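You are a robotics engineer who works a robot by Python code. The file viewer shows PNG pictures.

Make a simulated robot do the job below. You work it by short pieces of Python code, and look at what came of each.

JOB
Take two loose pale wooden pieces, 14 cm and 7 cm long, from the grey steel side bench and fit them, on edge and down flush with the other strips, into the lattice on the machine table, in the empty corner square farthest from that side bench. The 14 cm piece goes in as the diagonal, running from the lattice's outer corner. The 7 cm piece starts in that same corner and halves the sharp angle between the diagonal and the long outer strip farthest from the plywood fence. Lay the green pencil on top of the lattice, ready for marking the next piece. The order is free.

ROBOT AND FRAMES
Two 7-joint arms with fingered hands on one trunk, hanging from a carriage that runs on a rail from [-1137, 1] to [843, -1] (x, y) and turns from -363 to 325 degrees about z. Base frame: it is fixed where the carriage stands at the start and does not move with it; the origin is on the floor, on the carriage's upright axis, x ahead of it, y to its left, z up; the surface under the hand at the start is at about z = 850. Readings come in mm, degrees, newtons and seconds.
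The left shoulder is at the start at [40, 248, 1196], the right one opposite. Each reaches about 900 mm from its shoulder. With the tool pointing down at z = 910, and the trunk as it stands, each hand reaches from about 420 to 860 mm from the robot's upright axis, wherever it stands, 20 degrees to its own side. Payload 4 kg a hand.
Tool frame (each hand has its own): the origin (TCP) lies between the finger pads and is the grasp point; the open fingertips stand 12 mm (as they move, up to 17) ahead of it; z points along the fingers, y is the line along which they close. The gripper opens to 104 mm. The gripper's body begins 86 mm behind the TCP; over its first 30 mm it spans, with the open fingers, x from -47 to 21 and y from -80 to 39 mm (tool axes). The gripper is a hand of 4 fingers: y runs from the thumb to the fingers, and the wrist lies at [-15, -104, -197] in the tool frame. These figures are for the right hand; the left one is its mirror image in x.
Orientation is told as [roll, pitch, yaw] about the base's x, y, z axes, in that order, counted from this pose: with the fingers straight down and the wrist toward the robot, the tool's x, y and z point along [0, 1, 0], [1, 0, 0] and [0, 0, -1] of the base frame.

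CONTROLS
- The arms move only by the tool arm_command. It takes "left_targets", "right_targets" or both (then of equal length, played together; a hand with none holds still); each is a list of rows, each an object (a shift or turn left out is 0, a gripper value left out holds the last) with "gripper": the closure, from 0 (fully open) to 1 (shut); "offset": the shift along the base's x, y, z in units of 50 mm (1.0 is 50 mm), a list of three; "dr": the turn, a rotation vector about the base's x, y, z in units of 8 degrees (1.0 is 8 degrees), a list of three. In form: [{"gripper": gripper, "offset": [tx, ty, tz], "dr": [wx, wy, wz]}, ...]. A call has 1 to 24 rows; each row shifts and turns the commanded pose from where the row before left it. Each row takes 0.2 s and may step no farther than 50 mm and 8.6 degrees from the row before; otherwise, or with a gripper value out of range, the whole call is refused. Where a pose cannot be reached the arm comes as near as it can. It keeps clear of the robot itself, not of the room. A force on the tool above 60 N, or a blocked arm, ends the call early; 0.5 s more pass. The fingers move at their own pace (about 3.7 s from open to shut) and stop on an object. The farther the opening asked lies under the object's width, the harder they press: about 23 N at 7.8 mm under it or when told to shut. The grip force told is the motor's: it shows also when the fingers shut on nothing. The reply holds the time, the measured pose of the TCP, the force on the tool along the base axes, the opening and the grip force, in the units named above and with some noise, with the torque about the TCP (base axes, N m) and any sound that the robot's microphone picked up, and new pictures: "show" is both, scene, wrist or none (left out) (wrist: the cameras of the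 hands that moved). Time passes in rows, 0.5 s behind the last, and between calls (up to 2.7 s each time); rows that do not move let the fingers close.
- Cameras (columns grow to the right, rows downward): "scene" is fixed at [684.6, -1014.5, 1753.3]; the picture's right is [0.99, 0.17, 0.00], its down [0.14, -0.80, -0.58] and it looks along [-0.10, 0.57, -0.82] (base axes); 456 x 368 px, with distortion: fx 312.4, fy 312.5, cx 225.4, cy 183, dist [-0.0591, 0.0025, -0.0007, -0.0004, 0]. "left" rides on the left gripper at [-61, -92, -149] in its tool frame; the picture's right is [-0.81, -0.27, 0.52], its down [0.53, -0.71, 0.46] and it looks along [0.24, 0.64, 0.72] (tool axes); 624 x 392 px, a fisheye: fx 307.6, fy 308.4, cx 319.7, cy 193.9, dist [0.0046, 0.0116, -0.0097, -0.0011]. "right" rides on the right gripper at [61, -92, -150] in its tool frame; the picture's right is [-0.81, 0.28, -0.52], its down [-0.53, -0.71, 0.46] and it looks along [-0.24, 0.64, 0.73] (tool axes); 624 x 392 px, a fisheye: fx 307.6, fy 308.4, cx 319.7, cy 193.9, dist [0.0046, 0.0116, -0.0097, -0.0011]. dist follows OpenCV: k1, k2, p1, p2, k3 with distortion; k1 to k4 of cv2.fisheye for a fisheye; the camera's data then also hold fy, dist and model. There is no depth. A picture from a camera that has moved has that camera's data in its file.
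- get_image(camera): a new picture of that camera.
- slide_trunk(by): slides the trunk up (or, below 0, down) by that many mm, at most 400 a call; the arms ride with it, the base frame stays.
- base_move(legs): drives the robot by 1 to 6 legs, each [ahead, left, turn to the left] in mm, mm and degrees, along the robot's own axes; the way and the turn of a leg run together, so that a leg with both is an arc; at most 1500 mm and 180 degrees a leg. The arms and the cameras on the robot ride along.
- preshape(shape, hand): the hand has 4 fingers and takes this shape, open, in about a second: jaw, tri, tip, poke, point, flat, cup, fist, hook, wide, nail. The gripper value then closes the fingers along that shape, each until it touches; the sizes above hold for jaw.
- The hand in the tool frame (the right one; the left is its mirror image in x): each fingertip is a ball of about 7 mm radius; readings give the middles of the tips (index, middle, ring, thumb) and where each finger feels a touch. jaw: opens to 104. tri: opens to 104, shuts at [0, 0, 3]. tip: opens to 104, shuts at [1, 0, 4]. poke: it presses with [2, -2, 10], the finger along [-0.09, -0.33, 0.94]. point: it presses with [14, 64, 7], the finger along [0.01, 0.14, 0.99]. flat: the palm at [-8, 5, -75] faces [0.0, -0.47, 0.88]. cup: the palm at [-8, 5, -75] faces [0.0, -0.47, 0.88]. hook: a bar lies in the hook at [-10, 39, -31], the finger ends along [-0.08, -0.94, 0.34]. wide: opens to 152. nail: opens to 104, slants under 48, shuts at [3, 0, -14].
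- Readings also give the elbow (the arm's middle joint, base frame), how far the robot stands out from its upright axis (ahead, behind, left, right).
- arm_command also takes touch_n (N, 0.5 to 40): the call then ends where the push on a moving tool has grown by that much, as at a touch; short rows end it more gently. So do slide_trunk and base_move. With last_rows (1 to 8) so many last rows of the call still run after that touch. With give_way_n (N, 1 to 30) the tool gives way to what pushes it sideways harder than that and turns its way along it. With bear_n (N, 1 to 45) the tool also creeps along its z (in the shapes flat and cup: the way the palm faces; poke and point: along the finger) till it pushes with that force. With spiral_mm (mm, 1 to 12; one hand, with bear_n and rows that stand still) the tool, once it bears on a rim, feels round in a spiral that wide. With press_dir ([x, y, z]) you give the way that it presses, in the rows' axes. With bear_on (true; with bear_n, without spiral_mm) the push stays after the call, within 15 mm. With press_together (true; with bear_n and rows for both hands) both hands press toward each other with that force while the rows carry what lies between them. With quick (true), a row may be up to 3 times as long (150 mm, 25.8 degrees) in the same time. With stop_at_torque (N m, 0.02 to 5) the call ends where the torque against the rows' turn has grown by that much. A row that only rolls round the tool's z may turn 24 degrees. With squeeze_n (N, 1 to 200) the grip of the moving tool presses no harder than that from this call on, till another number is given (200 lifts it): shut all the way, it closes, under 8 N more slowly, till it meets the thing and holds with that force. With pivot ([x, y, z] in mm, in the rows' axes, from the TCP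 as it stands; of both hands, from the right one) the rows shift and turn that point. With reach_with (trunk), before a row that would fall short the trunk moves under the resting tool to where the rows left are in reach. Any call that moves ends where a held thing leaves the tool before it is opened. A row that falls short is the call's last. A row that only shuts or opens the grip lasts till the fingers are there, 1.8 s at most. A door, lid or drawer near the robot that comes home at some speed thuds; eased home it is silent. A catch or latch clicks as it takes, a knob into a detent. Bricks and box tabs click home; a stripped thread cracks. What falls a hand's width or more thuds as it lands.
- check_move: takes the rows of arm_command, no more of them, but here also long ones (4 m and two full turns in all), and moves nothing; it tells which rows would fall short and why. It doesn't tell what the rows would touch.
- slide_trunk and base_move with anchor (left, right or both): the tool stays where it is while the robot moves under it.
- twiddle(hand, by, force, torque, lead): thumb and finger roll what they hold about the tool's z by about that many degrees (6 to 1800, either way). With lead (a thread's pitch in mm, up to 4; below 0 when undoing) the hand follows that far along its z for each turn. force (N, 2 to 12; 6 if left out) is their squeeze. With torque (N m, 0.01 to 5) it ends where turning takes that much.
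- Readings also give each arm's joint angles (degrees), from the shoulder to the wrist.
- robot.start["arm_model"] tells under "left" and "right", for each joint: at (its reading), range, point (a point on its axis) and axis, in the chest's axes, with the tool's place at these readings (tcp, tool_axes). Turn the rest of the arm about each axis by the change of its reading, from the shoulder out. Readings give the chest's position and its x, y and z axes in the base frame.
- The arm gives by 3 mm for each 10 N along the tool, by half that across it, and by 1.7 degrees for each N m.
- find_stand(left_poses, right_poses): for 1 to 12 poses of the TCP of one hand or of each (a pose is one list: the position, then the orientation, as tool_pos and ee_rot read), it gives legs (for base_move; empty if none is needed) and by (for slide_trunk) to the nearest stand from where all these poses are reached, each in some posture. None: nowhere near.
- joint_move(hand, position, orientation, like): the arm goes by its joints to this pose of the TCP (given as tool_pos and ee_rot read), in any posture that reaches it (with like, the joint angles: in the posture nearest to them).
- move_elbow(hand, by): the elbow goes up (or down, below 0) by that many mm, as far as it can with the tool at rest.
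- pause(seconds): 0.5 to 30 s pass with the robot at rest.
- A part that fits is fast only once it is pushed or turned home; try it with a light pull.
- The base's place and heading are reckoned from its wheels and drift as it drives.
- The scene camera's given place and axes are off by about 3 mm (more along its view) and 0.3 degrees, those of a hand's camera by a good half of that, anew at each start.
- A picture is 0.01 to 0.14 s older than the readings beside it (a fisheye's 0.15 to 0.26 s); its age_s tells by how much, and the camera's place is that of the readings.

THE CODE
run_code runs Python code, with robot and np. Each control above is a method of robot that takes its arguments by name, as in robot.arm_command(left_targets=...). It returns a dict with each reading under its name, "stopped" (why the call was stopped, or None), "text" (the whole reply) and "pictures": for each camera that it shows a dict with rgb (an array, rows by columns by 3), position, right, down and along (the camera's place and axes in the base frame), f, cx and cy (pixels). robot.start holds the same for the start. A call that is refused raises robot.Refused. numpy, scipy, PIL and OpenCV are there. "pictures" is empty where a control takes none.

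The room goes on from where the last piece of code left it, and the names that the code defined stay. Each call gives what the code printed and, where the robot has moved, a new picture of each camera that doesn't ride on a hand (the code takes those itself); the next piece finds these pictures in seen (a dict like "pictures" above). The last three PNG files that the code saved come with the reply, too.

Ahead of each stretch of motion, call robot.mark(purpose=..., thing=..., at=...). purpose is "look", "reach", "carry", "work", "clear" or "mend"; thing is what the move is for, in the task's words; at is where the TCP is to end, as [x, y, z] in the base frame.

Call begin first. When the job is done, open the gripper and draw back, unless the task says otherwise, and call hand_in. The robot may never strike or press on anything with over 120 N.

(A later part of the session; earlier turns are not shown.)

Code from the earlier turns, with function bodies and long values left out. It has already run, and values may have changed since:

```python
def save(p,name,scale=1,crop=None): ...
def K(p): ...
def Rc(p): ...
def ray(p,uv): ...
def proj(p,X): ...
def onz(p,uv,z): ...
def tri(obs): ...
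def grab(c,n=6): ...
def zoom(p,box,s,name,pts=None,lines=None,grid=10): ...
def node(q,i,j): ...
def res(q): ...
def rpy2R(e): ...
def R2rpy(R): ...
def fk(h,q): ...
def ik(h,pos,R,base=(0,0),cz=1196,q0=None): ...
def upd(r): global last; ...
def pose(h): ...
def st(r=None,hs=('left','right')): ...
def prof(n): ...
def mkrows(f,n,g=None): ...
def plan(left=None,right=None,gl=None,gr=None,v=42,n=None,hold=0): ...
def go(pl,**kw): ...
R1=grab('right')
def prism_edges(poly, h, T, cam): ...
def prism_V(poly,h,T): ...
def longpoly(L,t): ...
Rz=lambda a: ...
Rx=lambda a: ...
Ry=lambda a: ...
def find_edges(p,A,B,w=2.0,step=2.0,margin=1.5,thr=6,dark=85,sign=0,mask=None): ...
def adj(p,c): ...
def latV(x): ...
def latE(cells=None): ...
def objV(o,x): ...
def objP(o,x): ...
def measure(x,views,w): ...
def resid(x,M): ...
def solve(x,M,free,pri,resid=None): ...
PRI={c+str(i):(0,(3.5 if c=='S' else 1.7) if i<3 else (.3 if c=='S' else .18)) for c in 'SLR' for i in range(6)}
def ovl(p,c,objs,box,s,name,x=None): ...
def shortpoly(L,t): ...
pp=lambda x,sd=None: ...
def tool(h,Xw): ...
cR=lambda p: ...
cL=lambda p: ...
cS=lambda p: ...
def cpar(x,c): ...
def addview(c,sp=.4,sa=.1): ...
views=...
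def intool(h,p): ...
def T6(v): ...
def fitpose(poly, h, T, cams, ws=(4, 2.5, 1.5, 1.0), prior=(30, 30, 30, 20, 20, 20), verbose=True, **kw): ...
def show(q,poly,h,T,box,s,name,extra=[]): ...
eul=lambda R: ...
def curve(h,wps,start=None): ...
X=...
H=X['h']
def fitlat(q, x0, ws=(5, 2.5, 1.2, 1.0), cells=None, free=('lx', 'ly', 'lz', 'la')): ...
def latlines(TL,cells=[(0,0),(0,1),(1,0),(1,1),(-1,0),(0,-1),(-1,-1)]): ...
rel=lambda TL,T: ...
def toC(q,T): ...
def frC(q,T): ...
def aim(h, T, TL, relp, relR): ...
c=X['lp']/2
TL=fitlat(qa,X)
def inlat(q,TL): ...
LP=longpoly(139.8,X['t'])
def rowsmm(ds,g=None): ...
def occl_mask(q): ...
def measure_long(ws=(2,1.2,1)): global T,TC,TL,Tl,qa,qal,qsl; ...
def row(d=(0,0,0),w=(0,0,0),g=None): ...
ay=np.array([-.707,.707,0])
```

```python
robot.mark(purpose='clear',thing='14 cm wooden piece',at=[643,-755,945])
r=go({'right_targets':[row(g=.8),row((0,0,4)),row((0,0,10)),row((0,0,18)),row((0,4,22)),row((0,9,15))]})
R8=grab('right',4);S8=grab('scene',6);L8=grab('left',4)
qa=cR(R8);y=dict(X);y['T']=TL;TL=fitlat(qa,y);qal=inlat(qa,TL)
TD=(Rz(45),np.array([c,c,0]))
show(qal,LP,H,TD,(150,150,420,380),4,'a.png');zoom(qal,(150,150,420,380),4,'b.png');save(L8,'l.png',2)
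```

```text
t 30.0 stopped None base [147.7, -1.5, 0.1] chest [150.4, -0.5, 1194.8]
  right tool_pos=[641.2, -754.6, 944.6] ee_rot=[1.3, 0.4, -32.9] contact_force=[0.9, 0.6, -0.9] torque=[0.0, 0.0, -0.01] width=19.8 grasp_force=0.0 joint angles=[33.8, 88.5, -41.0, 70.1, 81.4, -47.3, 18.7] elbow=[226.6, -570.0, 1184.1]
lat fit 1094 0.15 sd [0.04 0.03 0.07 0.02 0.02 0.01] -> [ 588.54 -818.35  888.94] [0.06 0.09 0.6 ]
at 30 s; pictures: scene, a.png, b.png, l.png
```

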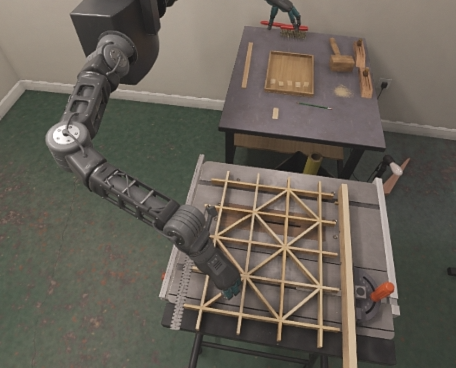

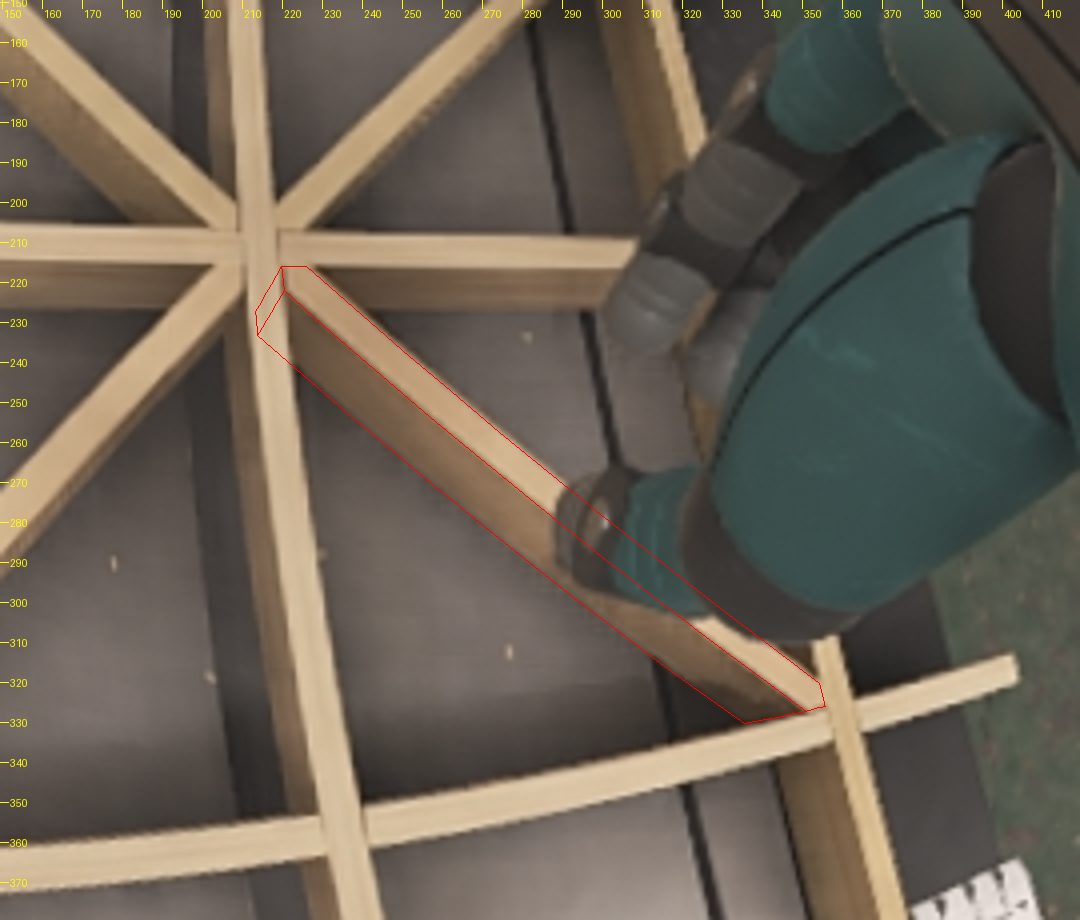

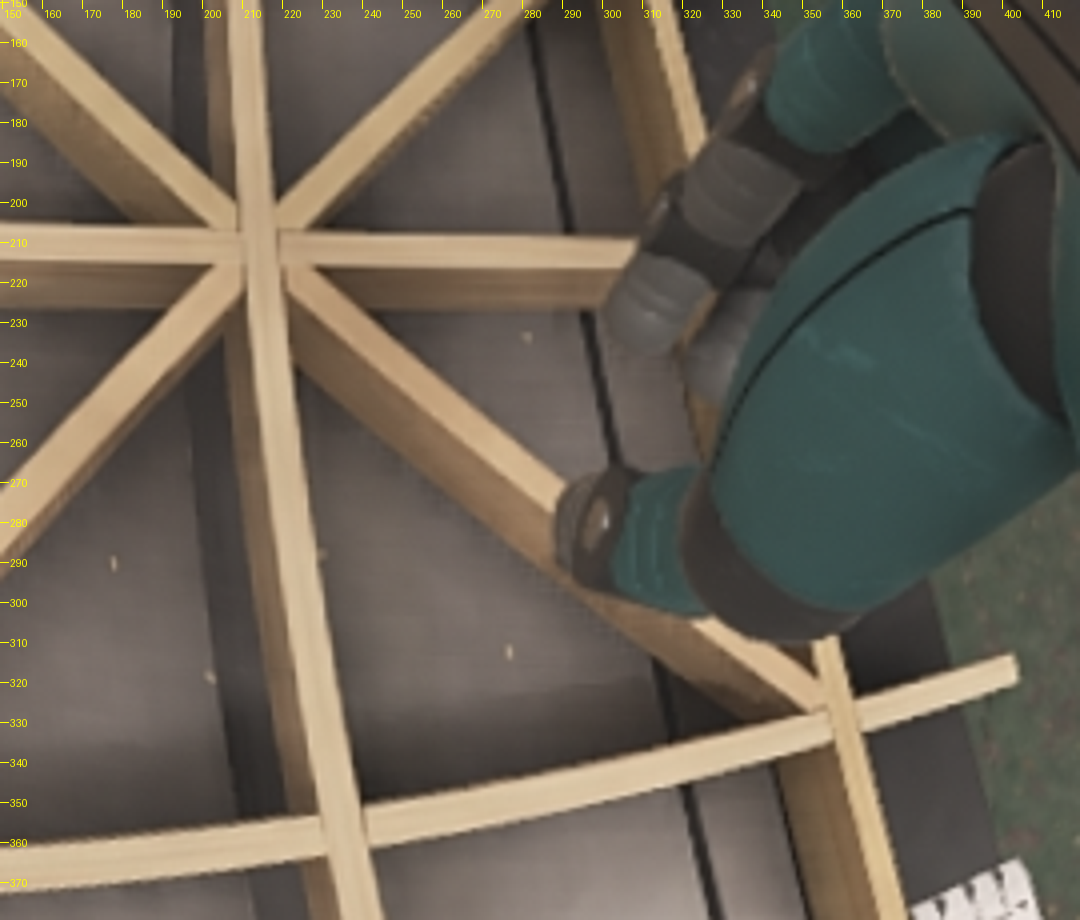

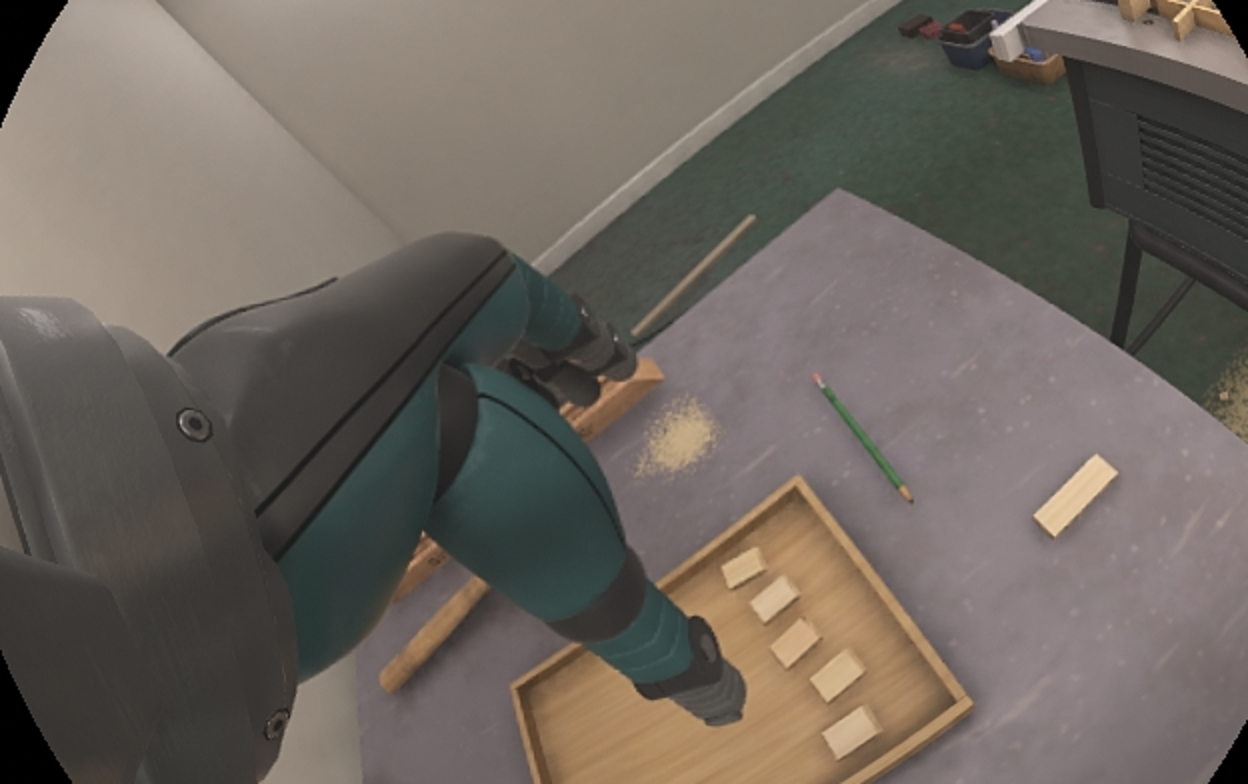

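```python
qR=[55,4,-80,72,20,-70,70]
for pos in [(750,70,880),(770,80,880),(750,70,920)]:
  for th in [60,70]:
    Rr=rpy2R((0,90-th,0));Rl=rpy2R((0,-th,0));pl_=np.array(pos)+40*Rr[:,0]-10*Rr[:,1]
    a=ik('right',pos,Rr,(150,0),q0=qR);b=ik('left',pl_,Rl,(150,0),q0=[35,30,-50,100,90,30,-50])
    print(th,pos,a[0],a[1],a[2],'|',b[0],b[1],b[2])
robot.mark(purpose='reach',thing='7 cm wooden piece',at=[731,92,765])
r=upd(robot.preshape(shape='nail',hand='right'));st(r,['right']);print(r['right_fingertips'])
pl=plan(right=[((665,-500,965),(0,0,-22)),((715,-60,925),(0,0,-4)),((731,92,815),(0,0,0))],gr=1-35/104,v=47,hold=2)
print(len(pl['right_targets']));ck=robot.check_move(**pl)['text'];print(ck)
if 'every row is in reach' in ck:
    r=go(pl);print(r['right_fingertips']);R9=grab('right',4);L9=grab('left',4);S9=grab('scene',6);save(R9,'r.png',2);save(L9,'l.png',2);zoom(S9,(185,255,260,325),12,'s.png')
```

```text
60 (750, 70, 880) [ 80.  -5. -87.  44.  75. -80.  50.] 0.0 [ 505. -189. 1139.] | [  5.  21. -38. 104. 105.  40. -90.] 0.0 [243. 346. 890.]
70 (750, 70, 880) [ 79.   2. -88.  60.  65. -77.  61.] 0.0 [ 509. -227. 1134.] | [  6.  21. -41.  98.  83.  44. -69.] 0.0 [246. 345. 890.]
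60 (770, 80, 880) [ 79. -15. -83.  26.  72. -79.  41.] 0.0 [ 492. -138. 1143.] | [  8.  21. -37. 102. 106.  38. -89.] 0.0 [255. 346. 892.]
70 (770, 80, 880) [ 78.  -4. -87.  50.  65. -76.  56.] 0.0 [ 506. -198. 1134.] | [  8.  21. -39.  95.  83.  42. -67.] 0.0 [258. 344. 892.]
60 (750, 70, 920) [ 84.  -4. -89.  46.  79. -83.  51.] 0.0 [ 510. -195. 1164.] | [  9.  24. -40. 110. 115.  44. -98.] 0.0 [259. 361. 898.]
70 (750, 70, 920) [ 84.   2. -90.  62.  70. -78.  61.] 0.0 [ 514. -231. 1162.] | [  6.  21. -38. 104.  90.  41. -78.] 0.0 [245. 346. 890.]
t 30.9 stopped None base [147.7, -1.5, 0.1] chest [150.3, -0.5, 1194.8]
  right tool_pos=[641.2, -754.6, 944.1] ee_rot=[1.4, 0.5, -32.9] contact_force=[-0.5, 0.3, 0.4] torque=[0.02, 0.0, -0.01] width=96.6 grasp_force=0.0 joint angles=[33.8, 88.4, -40.9, 70.0, 81.5, -47.3, 18.6] elbow=[226.6, -570.0, 1184.1]
[[0.7, 57.6, 3.2], [-8.4, -5.4, -43.3], [-25.2, -7.5, -50.9], [0.3, -59.1, 2.4]]
23
every row is in reach
right fingertips at the last pose, as now bent (base frame): [[790.0, 93.0, 812.0], [728.0, 83.0, 861.0], [725.0, 67.0, 869.0], [672.0, 92.0, 812.0]]
t 36.2 stopped None base [147.7, -1.5, 0.1] chest [150.3, -0.6, 1195.2]
  right tool_pos=[732.5, 91.2, 814.8] ee_rot=[-0.1, 0.0, 0.1] contact_force=[0.1, -0.2, 0.4] torque=[-0.01, 0.02, -0.02] width=35.2 grasp_force=0.0 joint angles=[53.0, 2.1, -71.2, 74.4, 16.2, -78.3, 66.9] elbow=[457.0, -230.0, 1008.8]
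  > left_mean force: [-0.46, -0.16, 0.26]
  > right_mean force: [0.4, 0.1, -0.4]
[[1.9, 25.6, -14.0], [-8.6, -3.6, -47.7], [-24.5, -6.9, -55.8], [1.2, -24.9, -15.0]]
at 36 s; pictures: scene, r.png, l.png, s.png
```

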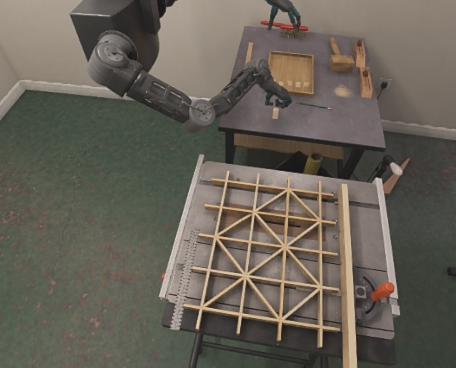

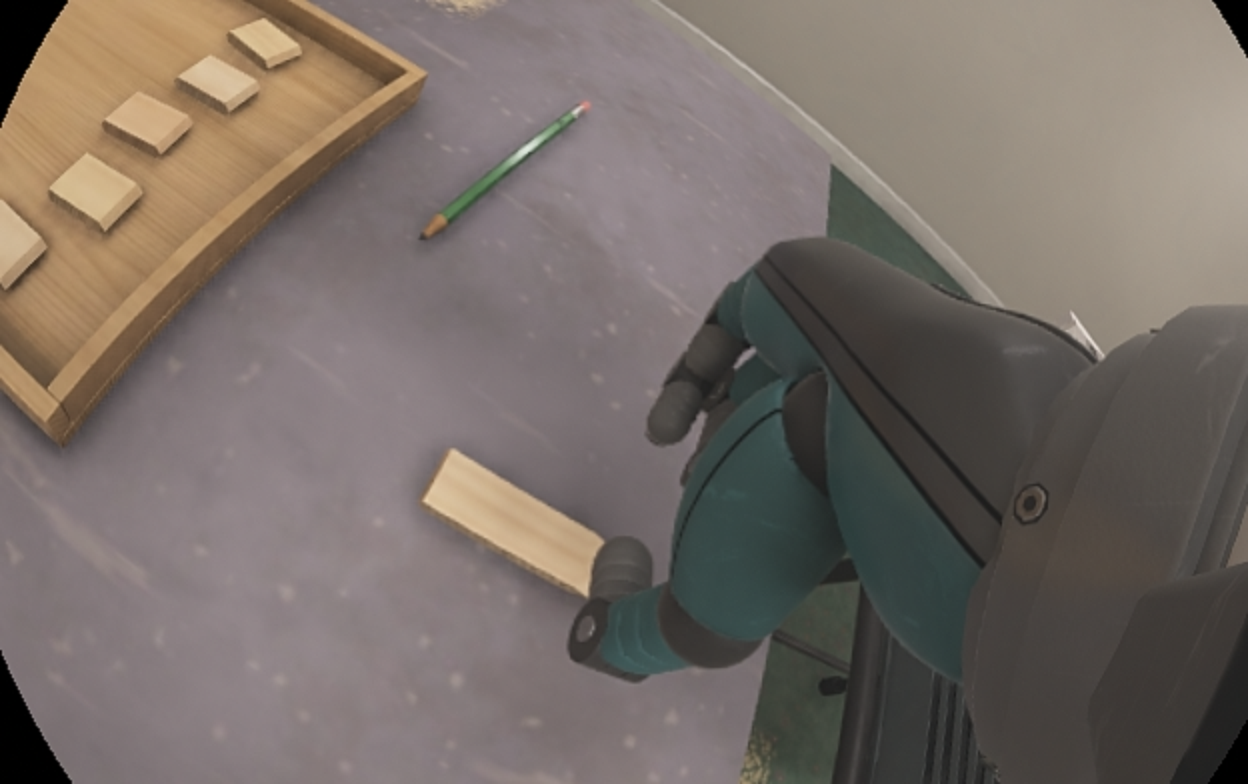

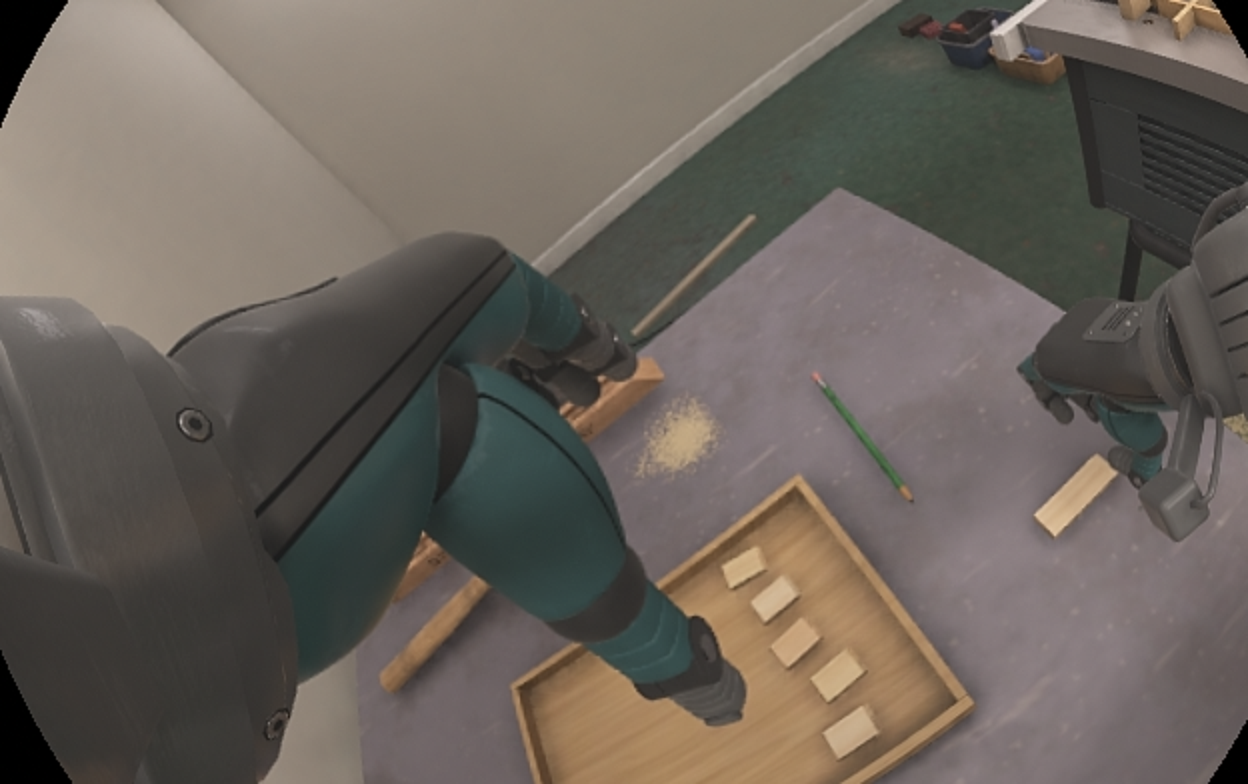

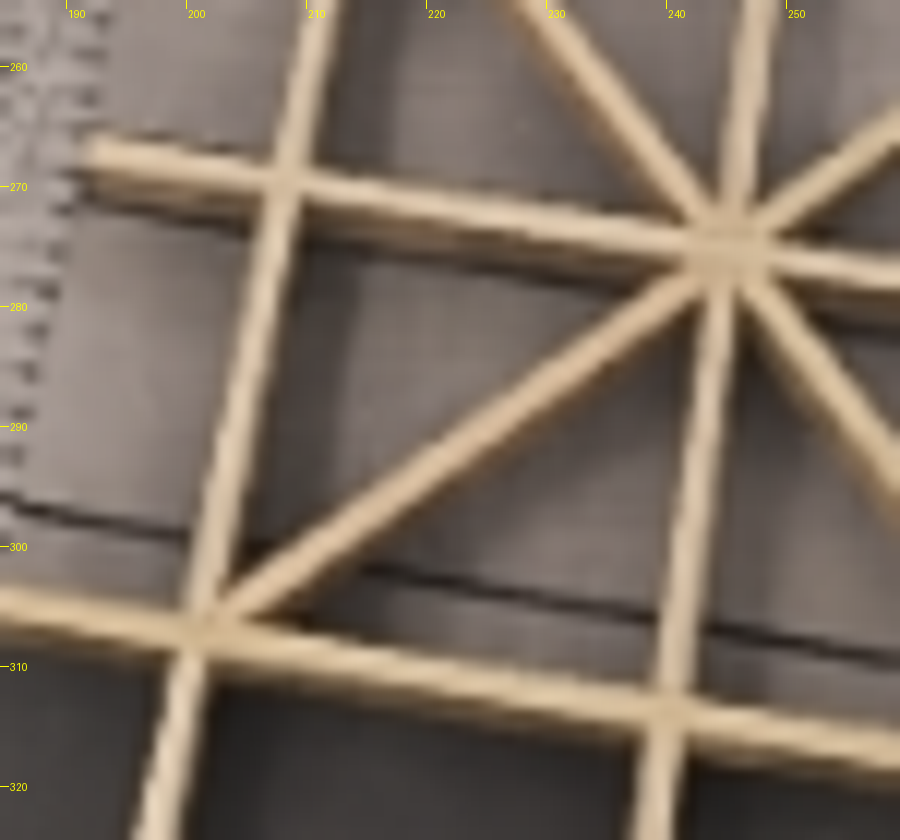

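```python
views+=[(R9,'Re',['short']),(L9,'Le',['short'])];addview('Re',.8,.12);addview('Le',.8,.12)
for cc in ['Rb','Rc','Lb']:
    for i in range(3):PRI[f'{cc}_{i}']=(0,1.0)
for w in [3,1.5,1.0]:
    M=measure(X,views[:-2],1.0)+measure(X,views[-2:],w);X,SD=solve(X,M,list(X),PRI)
pp({k:v for k,v in X.items() if '_' not in k or 'Re' in k},SD)
ovl(R9,'Re',['short'],(200,190,350,340),7,'a.png');zoom(L9,(505,215,570,280),14,'b.png')
q9=adj(R9,cpar(X,'Re'));l9=adj(L9,cpar(X,'Le'))
print('pencil tip',*tri([(q9,(209.3,119.3)),(l9,(456,250.5)),(adj(R1,cpar(X,'Rb')),(302,120))]))
print('pencil end',*tri([(q9,(295,51.3)),(l9,(406.5,186.5)),(adj(R1,cpar(X,'Rb')),(363.3,93.3))]))
```

```text
lx=587.52(1.14), ly=-820.69(1.06), lz=883.34(1.27), la=0.48(0.07), lp=106.23(0.18), lt=7.13(0.06), L=139.99(0.51), t=6.99(0.06), h=23.60(0.11), a=106.39(0.10), x=603.17(1.05), y=109.45(1.02), bz=759.33(1.39), sa=89.91(0.17), sL=71.95(0.34), sx=730.57(1.18), sy=109.58(1.11), S0=-0.29(2.18), S1=1.17(1.98), S2=-0.35(1.92), S3=0.04(0.10), S4=-0.19(0.11), S5=0.05(0.09), L0=0.73(1.14), L1=1.64(1.06), L2=1.12(1.14), L3=0.18(0.09), L4=0.01(0.10), L5=-0.15(0.09), R0=1.11(0.92), R1=-0.55(0.99), R2=-1.76(1.08), R3=0.18(0.07), R4=0.00(0.07), R5=0.03(0.07), Re_0=-0.32(0.60), Re_1=-0.38(0.58), Re_2=0.08(0.67), Re_3=-0.02(0.11), Re_4=0.04(0.11), Re_5=0.00(0.11)
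pencil tip [819.57 203.53 763.67] [[0.3, 0.0], [-0.1, 0.4], [0.3, -0.0]]
pencil end [992.46 187.15 767.65] [[-0.6, -0.3], [0.2, -0.7], [-0.4, 0.1]]
at 36 s; pictures: a.png, b.png
```

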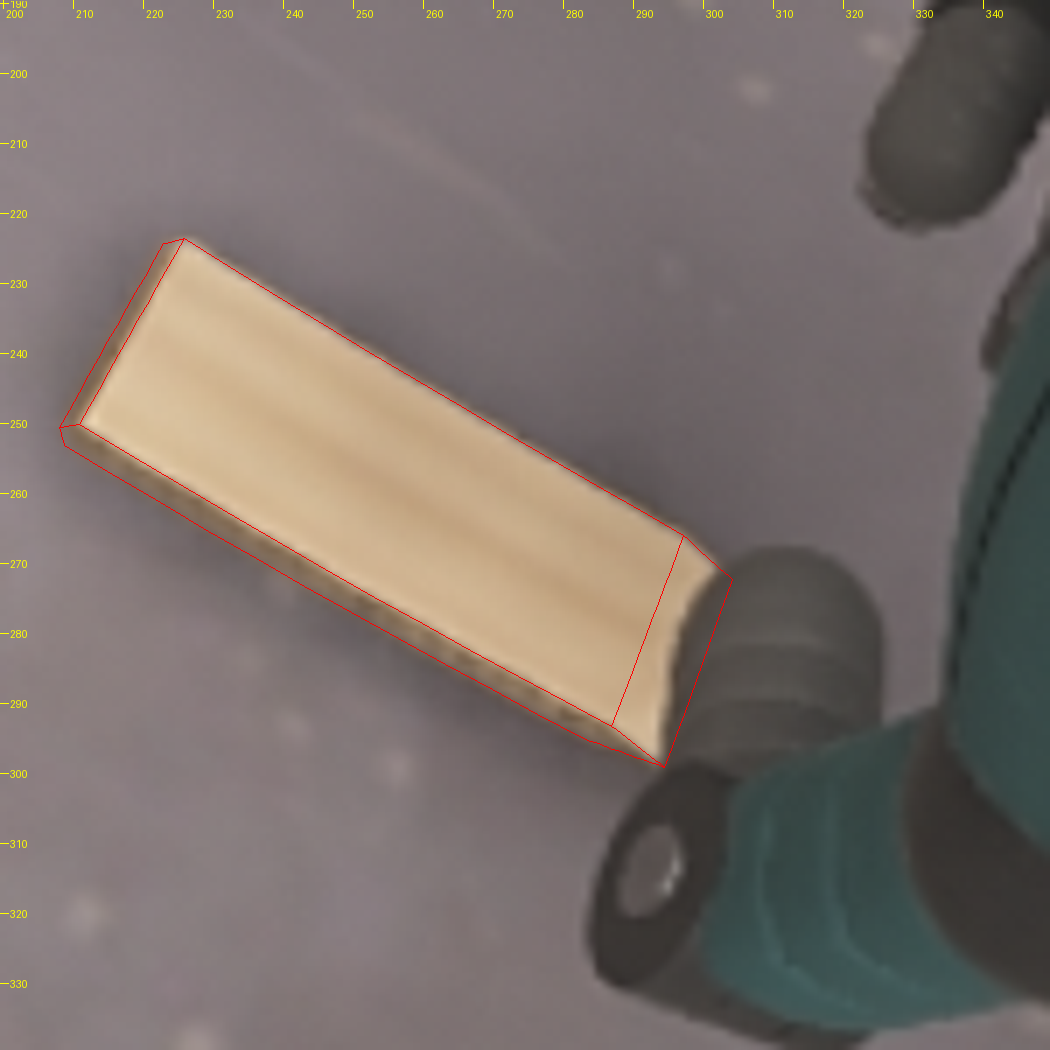

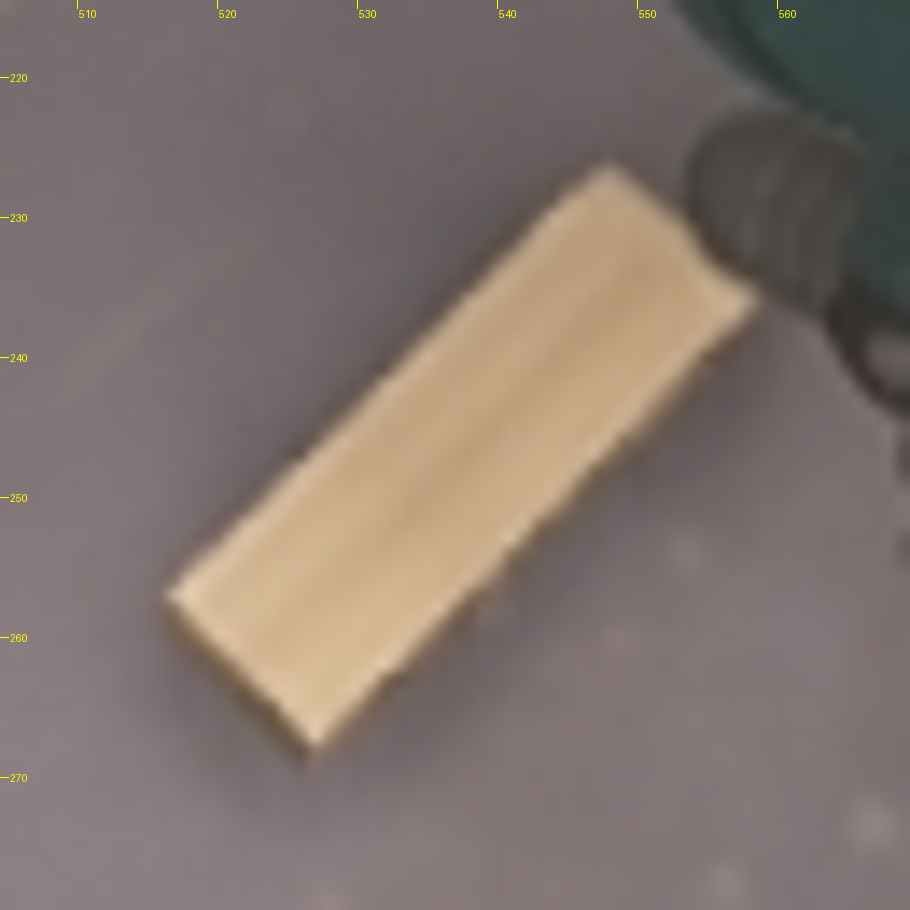

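```python
robot.mark(purpose='reach',thing='7 cm wooden piece',at=[730.3,94,753])
r=go(plan(right=[((730.3,94,785),(0,0,0)),((730.3,94,758),None)],v=18))
r=go({'right_targets':[row()]*4},bear_n=3);print(r['right_fingertips']);print(r['text'][-600:])
R10=grab('right',4);SP=shortpoly(X['sL'],X['t']);H=X['h']
q=cR(R10);TS=objP('short',X)[2];T=fitpose(SP,H,TS,[q],ws=(3,2,1),prior=(2,2,2,.3,.3,.3));print(T[1]-TS[1],tool('right',T[1]-T[0][:,2]*H/2))
show(q,SP,H,T,(220,150,380,340),6,'a.png')
```

```text
t 37.8 stopped None base [147.7, -1.5, 0.1] chest [150.3, -0.5, 1195.2]
  right tool_pos=[732.8, 94.6, 758.2] ee_rot=[0.3, 0.1, -0.2] contact_force=[-0.4, -0.3, -0.3] torque=[0.0, 0.0, 0.01] width=35.2 grasp_force=0.0 joint angles=[49.5, 0.1, -72.8, 67.3, 12.7, -71.4, 68.6] elbow=[442.0, -219.0, 990.8]
t 38.8 stopped None base [147.7, -1.5, 0.1] chest [150.3, -0.5, 1195.2]
  right tool_pos=[731.3, 94.3, 754.4] ee_rot=[0.3, 0.1, -0.2] contact_force=[-0.1, 0.6, 0.0] torque=[-0.01, 0.0, 0.01] width=35.2 grasp_force=0.1 joint angles=[49.3, -0.1, -72.9, 66.7, 12.5, -70.9, 68.6] elbow=[440.7, -218.9, 991.5]
  > left_mean force: [0.0, -0.31, 0.08]
  > right_mean force: [0.08, -0.08, -0.09]
[[1.9, 25.6, -14.0], [-8.6, -3.6, -47.7], [-24.5, -6.9, -55.8], [1.2, -24.9, -15.0]]
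0.08, -0.09]
right_torque: [-0.01, 0.0, 0.01]
right_width: 35.2
right_grasp_force: 0.1
right_shape: nail
right_fingertips: [[1.9, 25.6, -14.0], [-8.6, -3.6, -47.7], [-24.5, -6.9, -55.8], [1.2, -24.9, -15.0]]
right_joint angles: [49.3, -0.1, -72.9, 66.7, 12.5, -70.9, 68.6]
right_elbow: [440.7, -218.9, 991.5]
right joints allow a turn about the tool's z of: [40.0, -100.0]
trunk travel left (down, up): [-317.0, 446.0]
robot x, y, heading: [147.7, -1.5, 0.1]
stands out: [648.0, 94.0, 621.0, 311.0]
chest position: [150.3, -0.5, 1195.2]
chest axes: [[1.0, 0.0, 0.0], [0.0, 1.0, 0.0], [0.0, 0.0, 1.0]]
fit [(144, 0.11)] sd [0.08 0.62 0.4  0.28 0.16 0.25]
[-0.26 -0.52  0.76] [14.79 -1.06 -9.09]
at 39 s; pictures: scene, a.png
```

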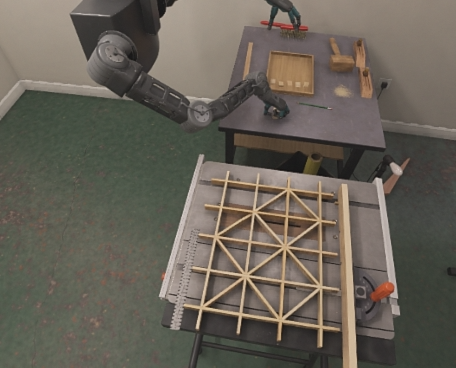

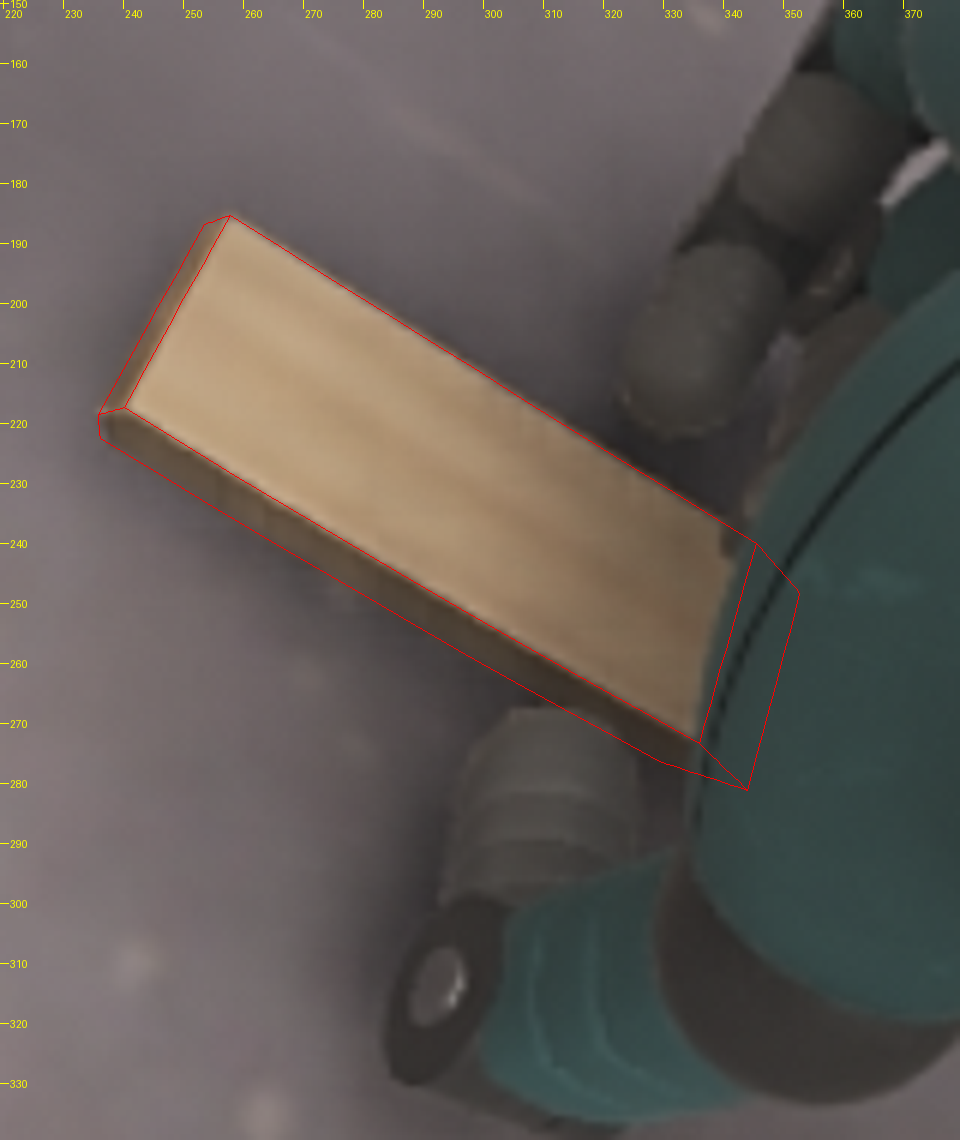

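```python
r=go({'right_targets':[row((-1.2,0,0))]+[row()]*6},bear_n=3);print(r['right_fingertips'])
if r['right_mean force'][2]>1.2 or r['right_contact_force'][2]>2:
    r=go({'right_targets':[row(g=1.0)]+[row()]*4},bear_n=3,squeeze_n=5);print(r['right_fingertips'])
R11=grab('right',4);q=cR(R11);T=fitpose(SP,H,TS,[q],ws=(4,3,2,1),prior=(3,3,3,5,5,5));print(T[1]-TS[1],eul(T[0]),tool('right',T[1]-T[0][:,2]*H/2))
show(q,SP,H,T,(220,150,380,340),6,'a.png')
```

```text
t 40.4 stopped None base [147.7, -1.5, 0.1] chest [150.6, -0.6, 1195.2]
  right tool_pos=[731.6, 94.2, 752.3] ee_rot=[0.2, -0.1, -0.2] contact_force=[1.3, -0.8, 2.6] torque=[0.05, -0.09, -0.01] width=35.2 grasp_force=0.1 joint angles=[49.1, 0.0, -72.9, 66.9, 12.2, -70.8, 68.9] elbow=[442.5, -218.4, 989.3]
  > left_mean force: [-0.09, -0.24, 0.09]
  > right_mean force: [0.56, -0.07, 2.88]
  > right_touch: [[4.8, 21.8, -7.2], -, -, -]
[[1.9, 25.6, -14.0], [-8.6, -3.6, -47.7], [-24.5, -6.9, -55.8], [1.2, -24.9, -15.0]]
t 42.4 stopped None base [147.7, -1.5, 0.1] chest [150.5, -0.6, 1195.2]
  right tool_pos=[730.4, 93.1, 752.6] ee_rot=[0.2, 0.0, -0.2] contact_force=[0.0, -0.4, 3.0] torque=[0.0, -0.07, -0.05] width=19.1 grasp_force=4.6 joint angles=[49.0, 0.1, -72.9, 67.1, 12.3, -70.9, 68.8] elbow=[442.5, -218.4, 989.3]
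  > left_mean force: [0.12, -0.13, -0.15]
  > right_mean force: [0.1, -0.69, 3.21]
  > right_touch: [[2.3, 12.3, -10.3], -, -, [1.8, -12.3, -12.4]]
[[3.0, 16.2, -14.2], [-9.1, -3.3, -56.5], [-24.5, -6.0, -64.0], [3.0, -18.5, -15.4]]
fit [(105, 0.13)] sd [0.13 1.17 0.89 0.95 0.44 0.84]
[-0.33 -1.64  1.54] [87.39  7.08 85.58] [ 15.7   -0.17 -11.17]
at 42 s; pictures: scene, a.png
```

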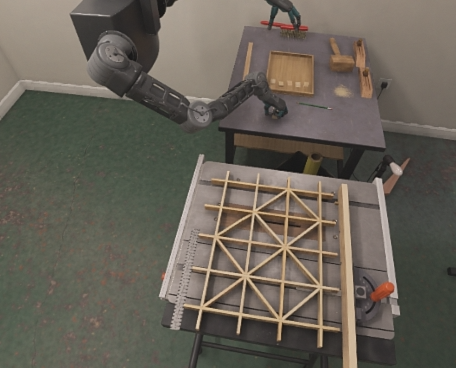

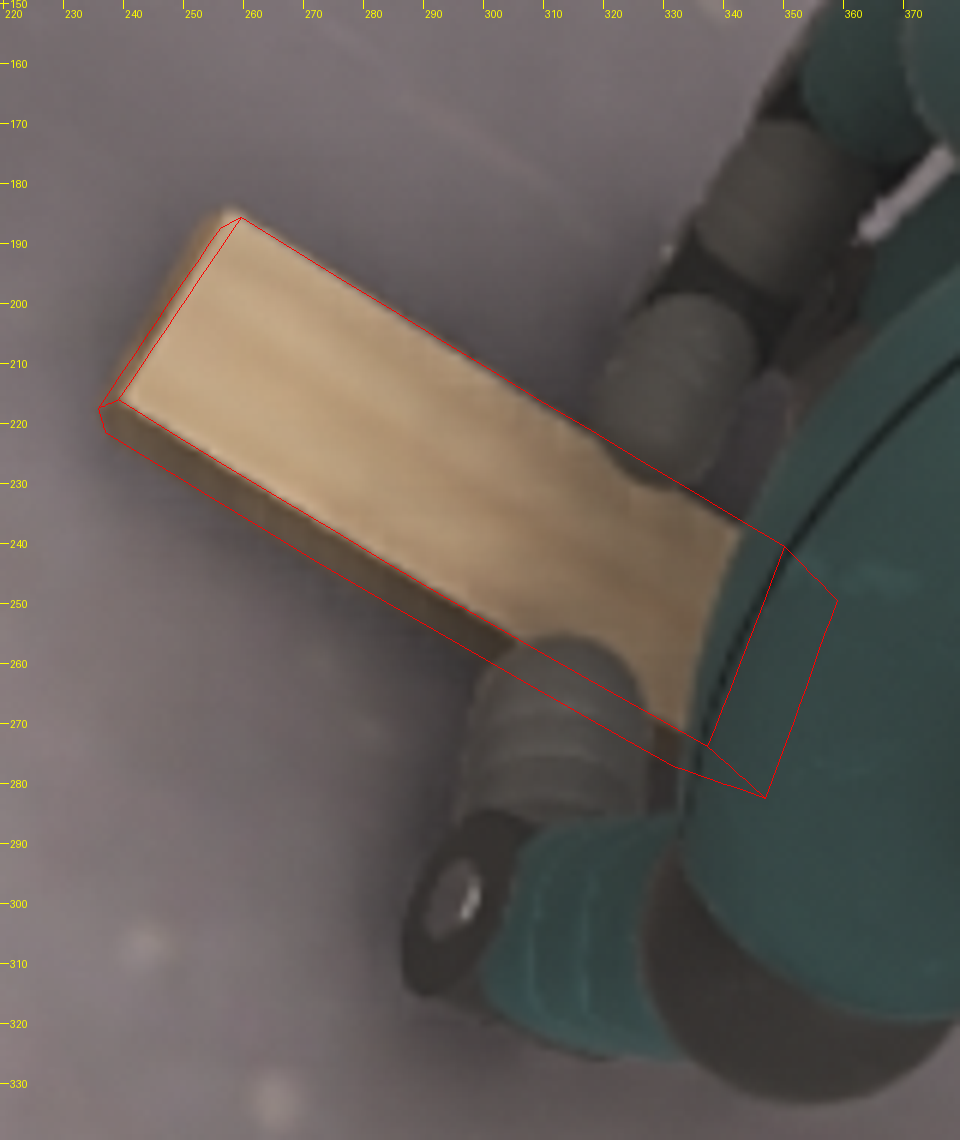

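```python
robot.mark(purpose='carry',thing='7 cm wooden piece',at=[735,75,880])
r=go({'right_targets':[row((0,0,4))]+[row((0,0,8))]*3+[row(),row()]});print(r['right_fingertips'])
R12=grab('right',4);L12=grab('left',4);S12=grab('scene',6);q=cR(R12)
T0=(TS[0],TS[1]+[0,0,27.5])
T=fitpose(SP,H,T0,[q,cL(L12)],ws=(4,3,2,1),prior=(3,3,3,3,3,5));print(T[1]-TS[1],eul(TS[0].T@T[0]),tool('right',T[1]-T[0][:,2]*H/2))
show(q,SP,H,T,(220,150,380,340),6,'a.png');show(cL(L12),SP,H,T,(495,185,600,290),9,'b.png')
```

```text
t 43.7 stopped None base [147.7, -1.5, 0.1] chest [150.3, -0.4, 1195.2]
  right tool_pos=[730.1, 94.1, 779.1] ee_rot=[0.2, 0.0, -0.2] contact_force=[0.6, -0.3, 0.4] torque=[0.0, 0.02, 0.0] width=18.4 grasp_force=5.2 joint angles=[50.2, 0.8, -71.5, 70.7, 13.4, -74.5, 67.7] elbow=[442.8, -223.3, 996.9]
  > left_mean force: [0.51, -0.03, -0.24]
  > right_mean force: [-0.63, 0.08, 0.11]
  > right_touch: [[-1.1, 10.4, -8.1], -, -, [-1.8, -11.2, -7.7]]
[[3.0, 15.7, -13.1], [-9.4, -2.7, -57.2], [-24.5, -6.0, -64.0], [3.0, -18.5, -15.4]]
fit [(46, 0.32), (21, 0.46)] sd [0.14 1.01 0.57 1.07 0.6  1.14]
[ 2.61 -3.42 19.68] [ -2.91  -5.06 -13.93] [12.95  3.09 -2.52]
at 44 s; pictures: scene, a.png, b.png
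```

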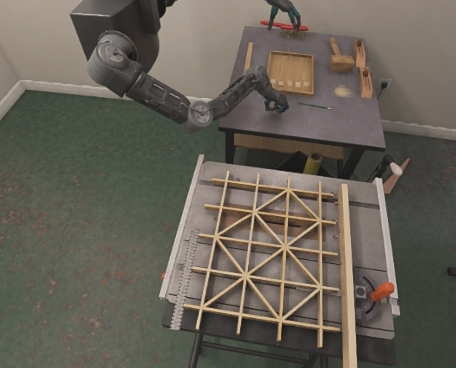

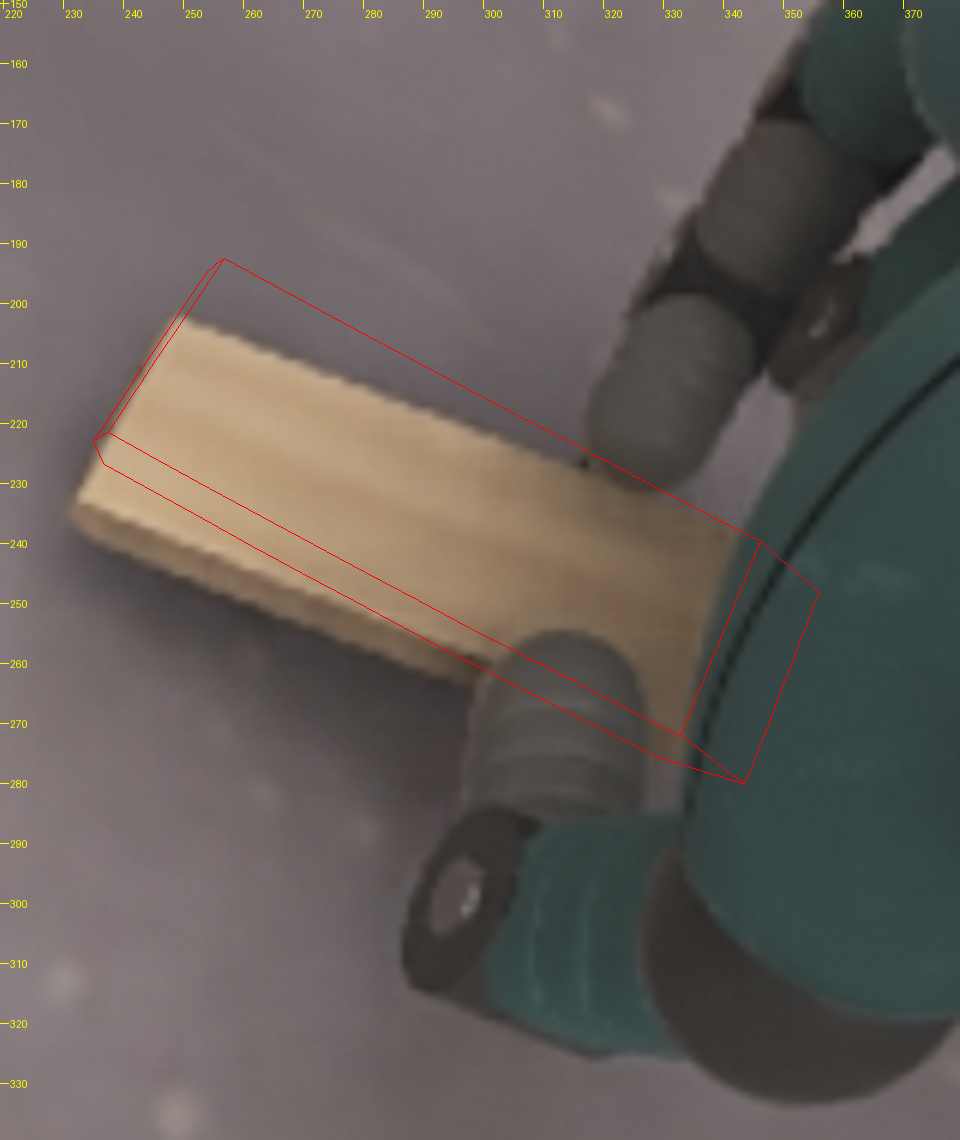

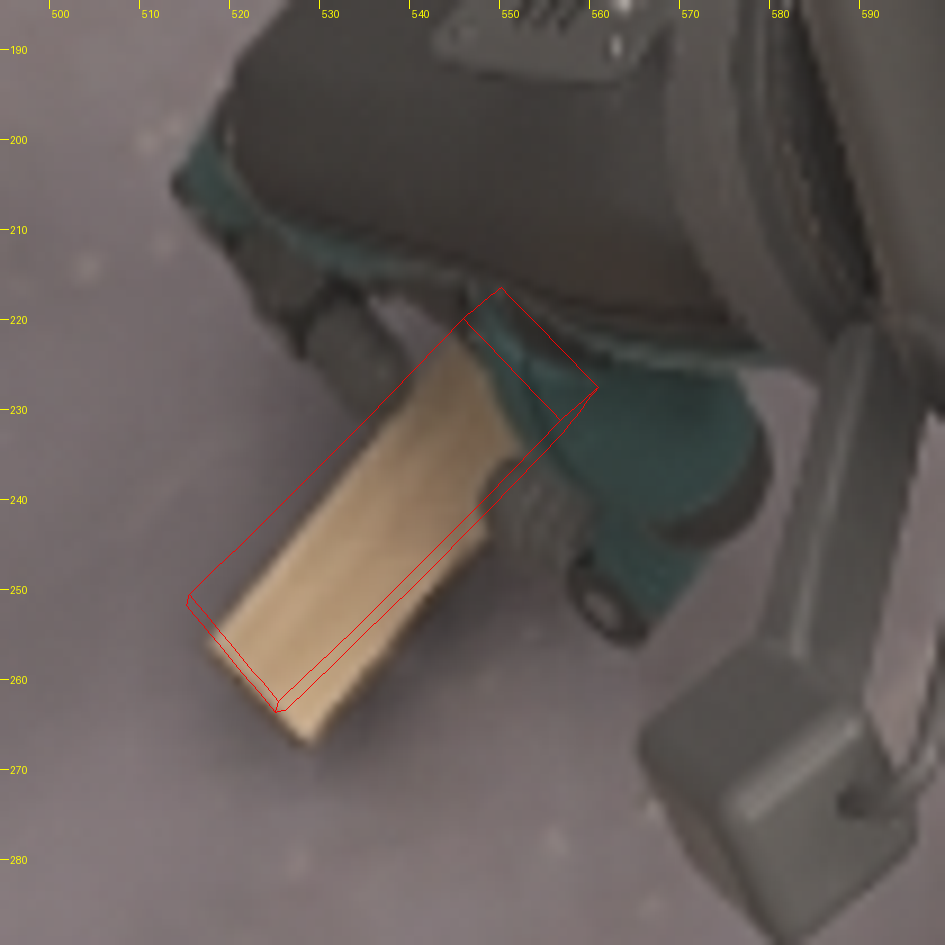

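```python
ql=cL(L12)
for n,a,b in [('far corner',(249.3,201.7),(517.8,255.7)),('near corner',(232,232.5),(529,267))]:print(n,*tri([(q,a),(ql,b)]))
piv=np.array([730,95,787.5]);D=Rx(-28)
T0=(D@TS[0],piv+D@(TS[1]-[730.5,96,763]))
T=fitpose(SP,H,T0,[q,ql],ws=(5,4,3,2,1,1),prior=(5,5,5,5,5,10));print(T[1]-TS[1],eul(TS[0].T@T[0]),tool('right',T[1]-T[0][:,2]*H/2))
print(prism_V(SP,H,T))
show(q,SP,H,T,(220,150,380,340),6,'a.png');show(ql,SP,H,T,(495,185,600,290),9,'b.png');show(cS(S12),SP,H,T,(250,80,300,130),18,'c.png')
```

```text
far corner [741.29 141.92 773.84] [[-0.9, 0.1], [0.1, -0.4]]
near corner [716.61 142.29 774.65] [[-1.1, 0.3], [0.0, -0.5]]
fit [(154, 0.17), (29, 0.26)] sd [0.3  0.64 0.47 0.56 0.4  0.7 ]
[-1.19 -1.77 19.3 ] [ -0.75  -1.21 -21.36] [13.89 -0.77 -2.74]
[[742.01 138.66 766.29]
 [741.99 141.28 769.02]
 [741.92 141.21 772.8 ]
 [740.51  83.42 795.41]
 [740.36  74.29 795.22]
 [740.6   80.88 788.9 ]
 [718.41 139.05 765.82]
 [718.4  141.67 768.55]
 [718.32 141.6  772.33]
 [716.91  83.81 794.93]
 [716.77  74.68 794.75]
 [717.    81.27 788.42]]
at 44 s; pictures: a.png, b.png, c.png
```

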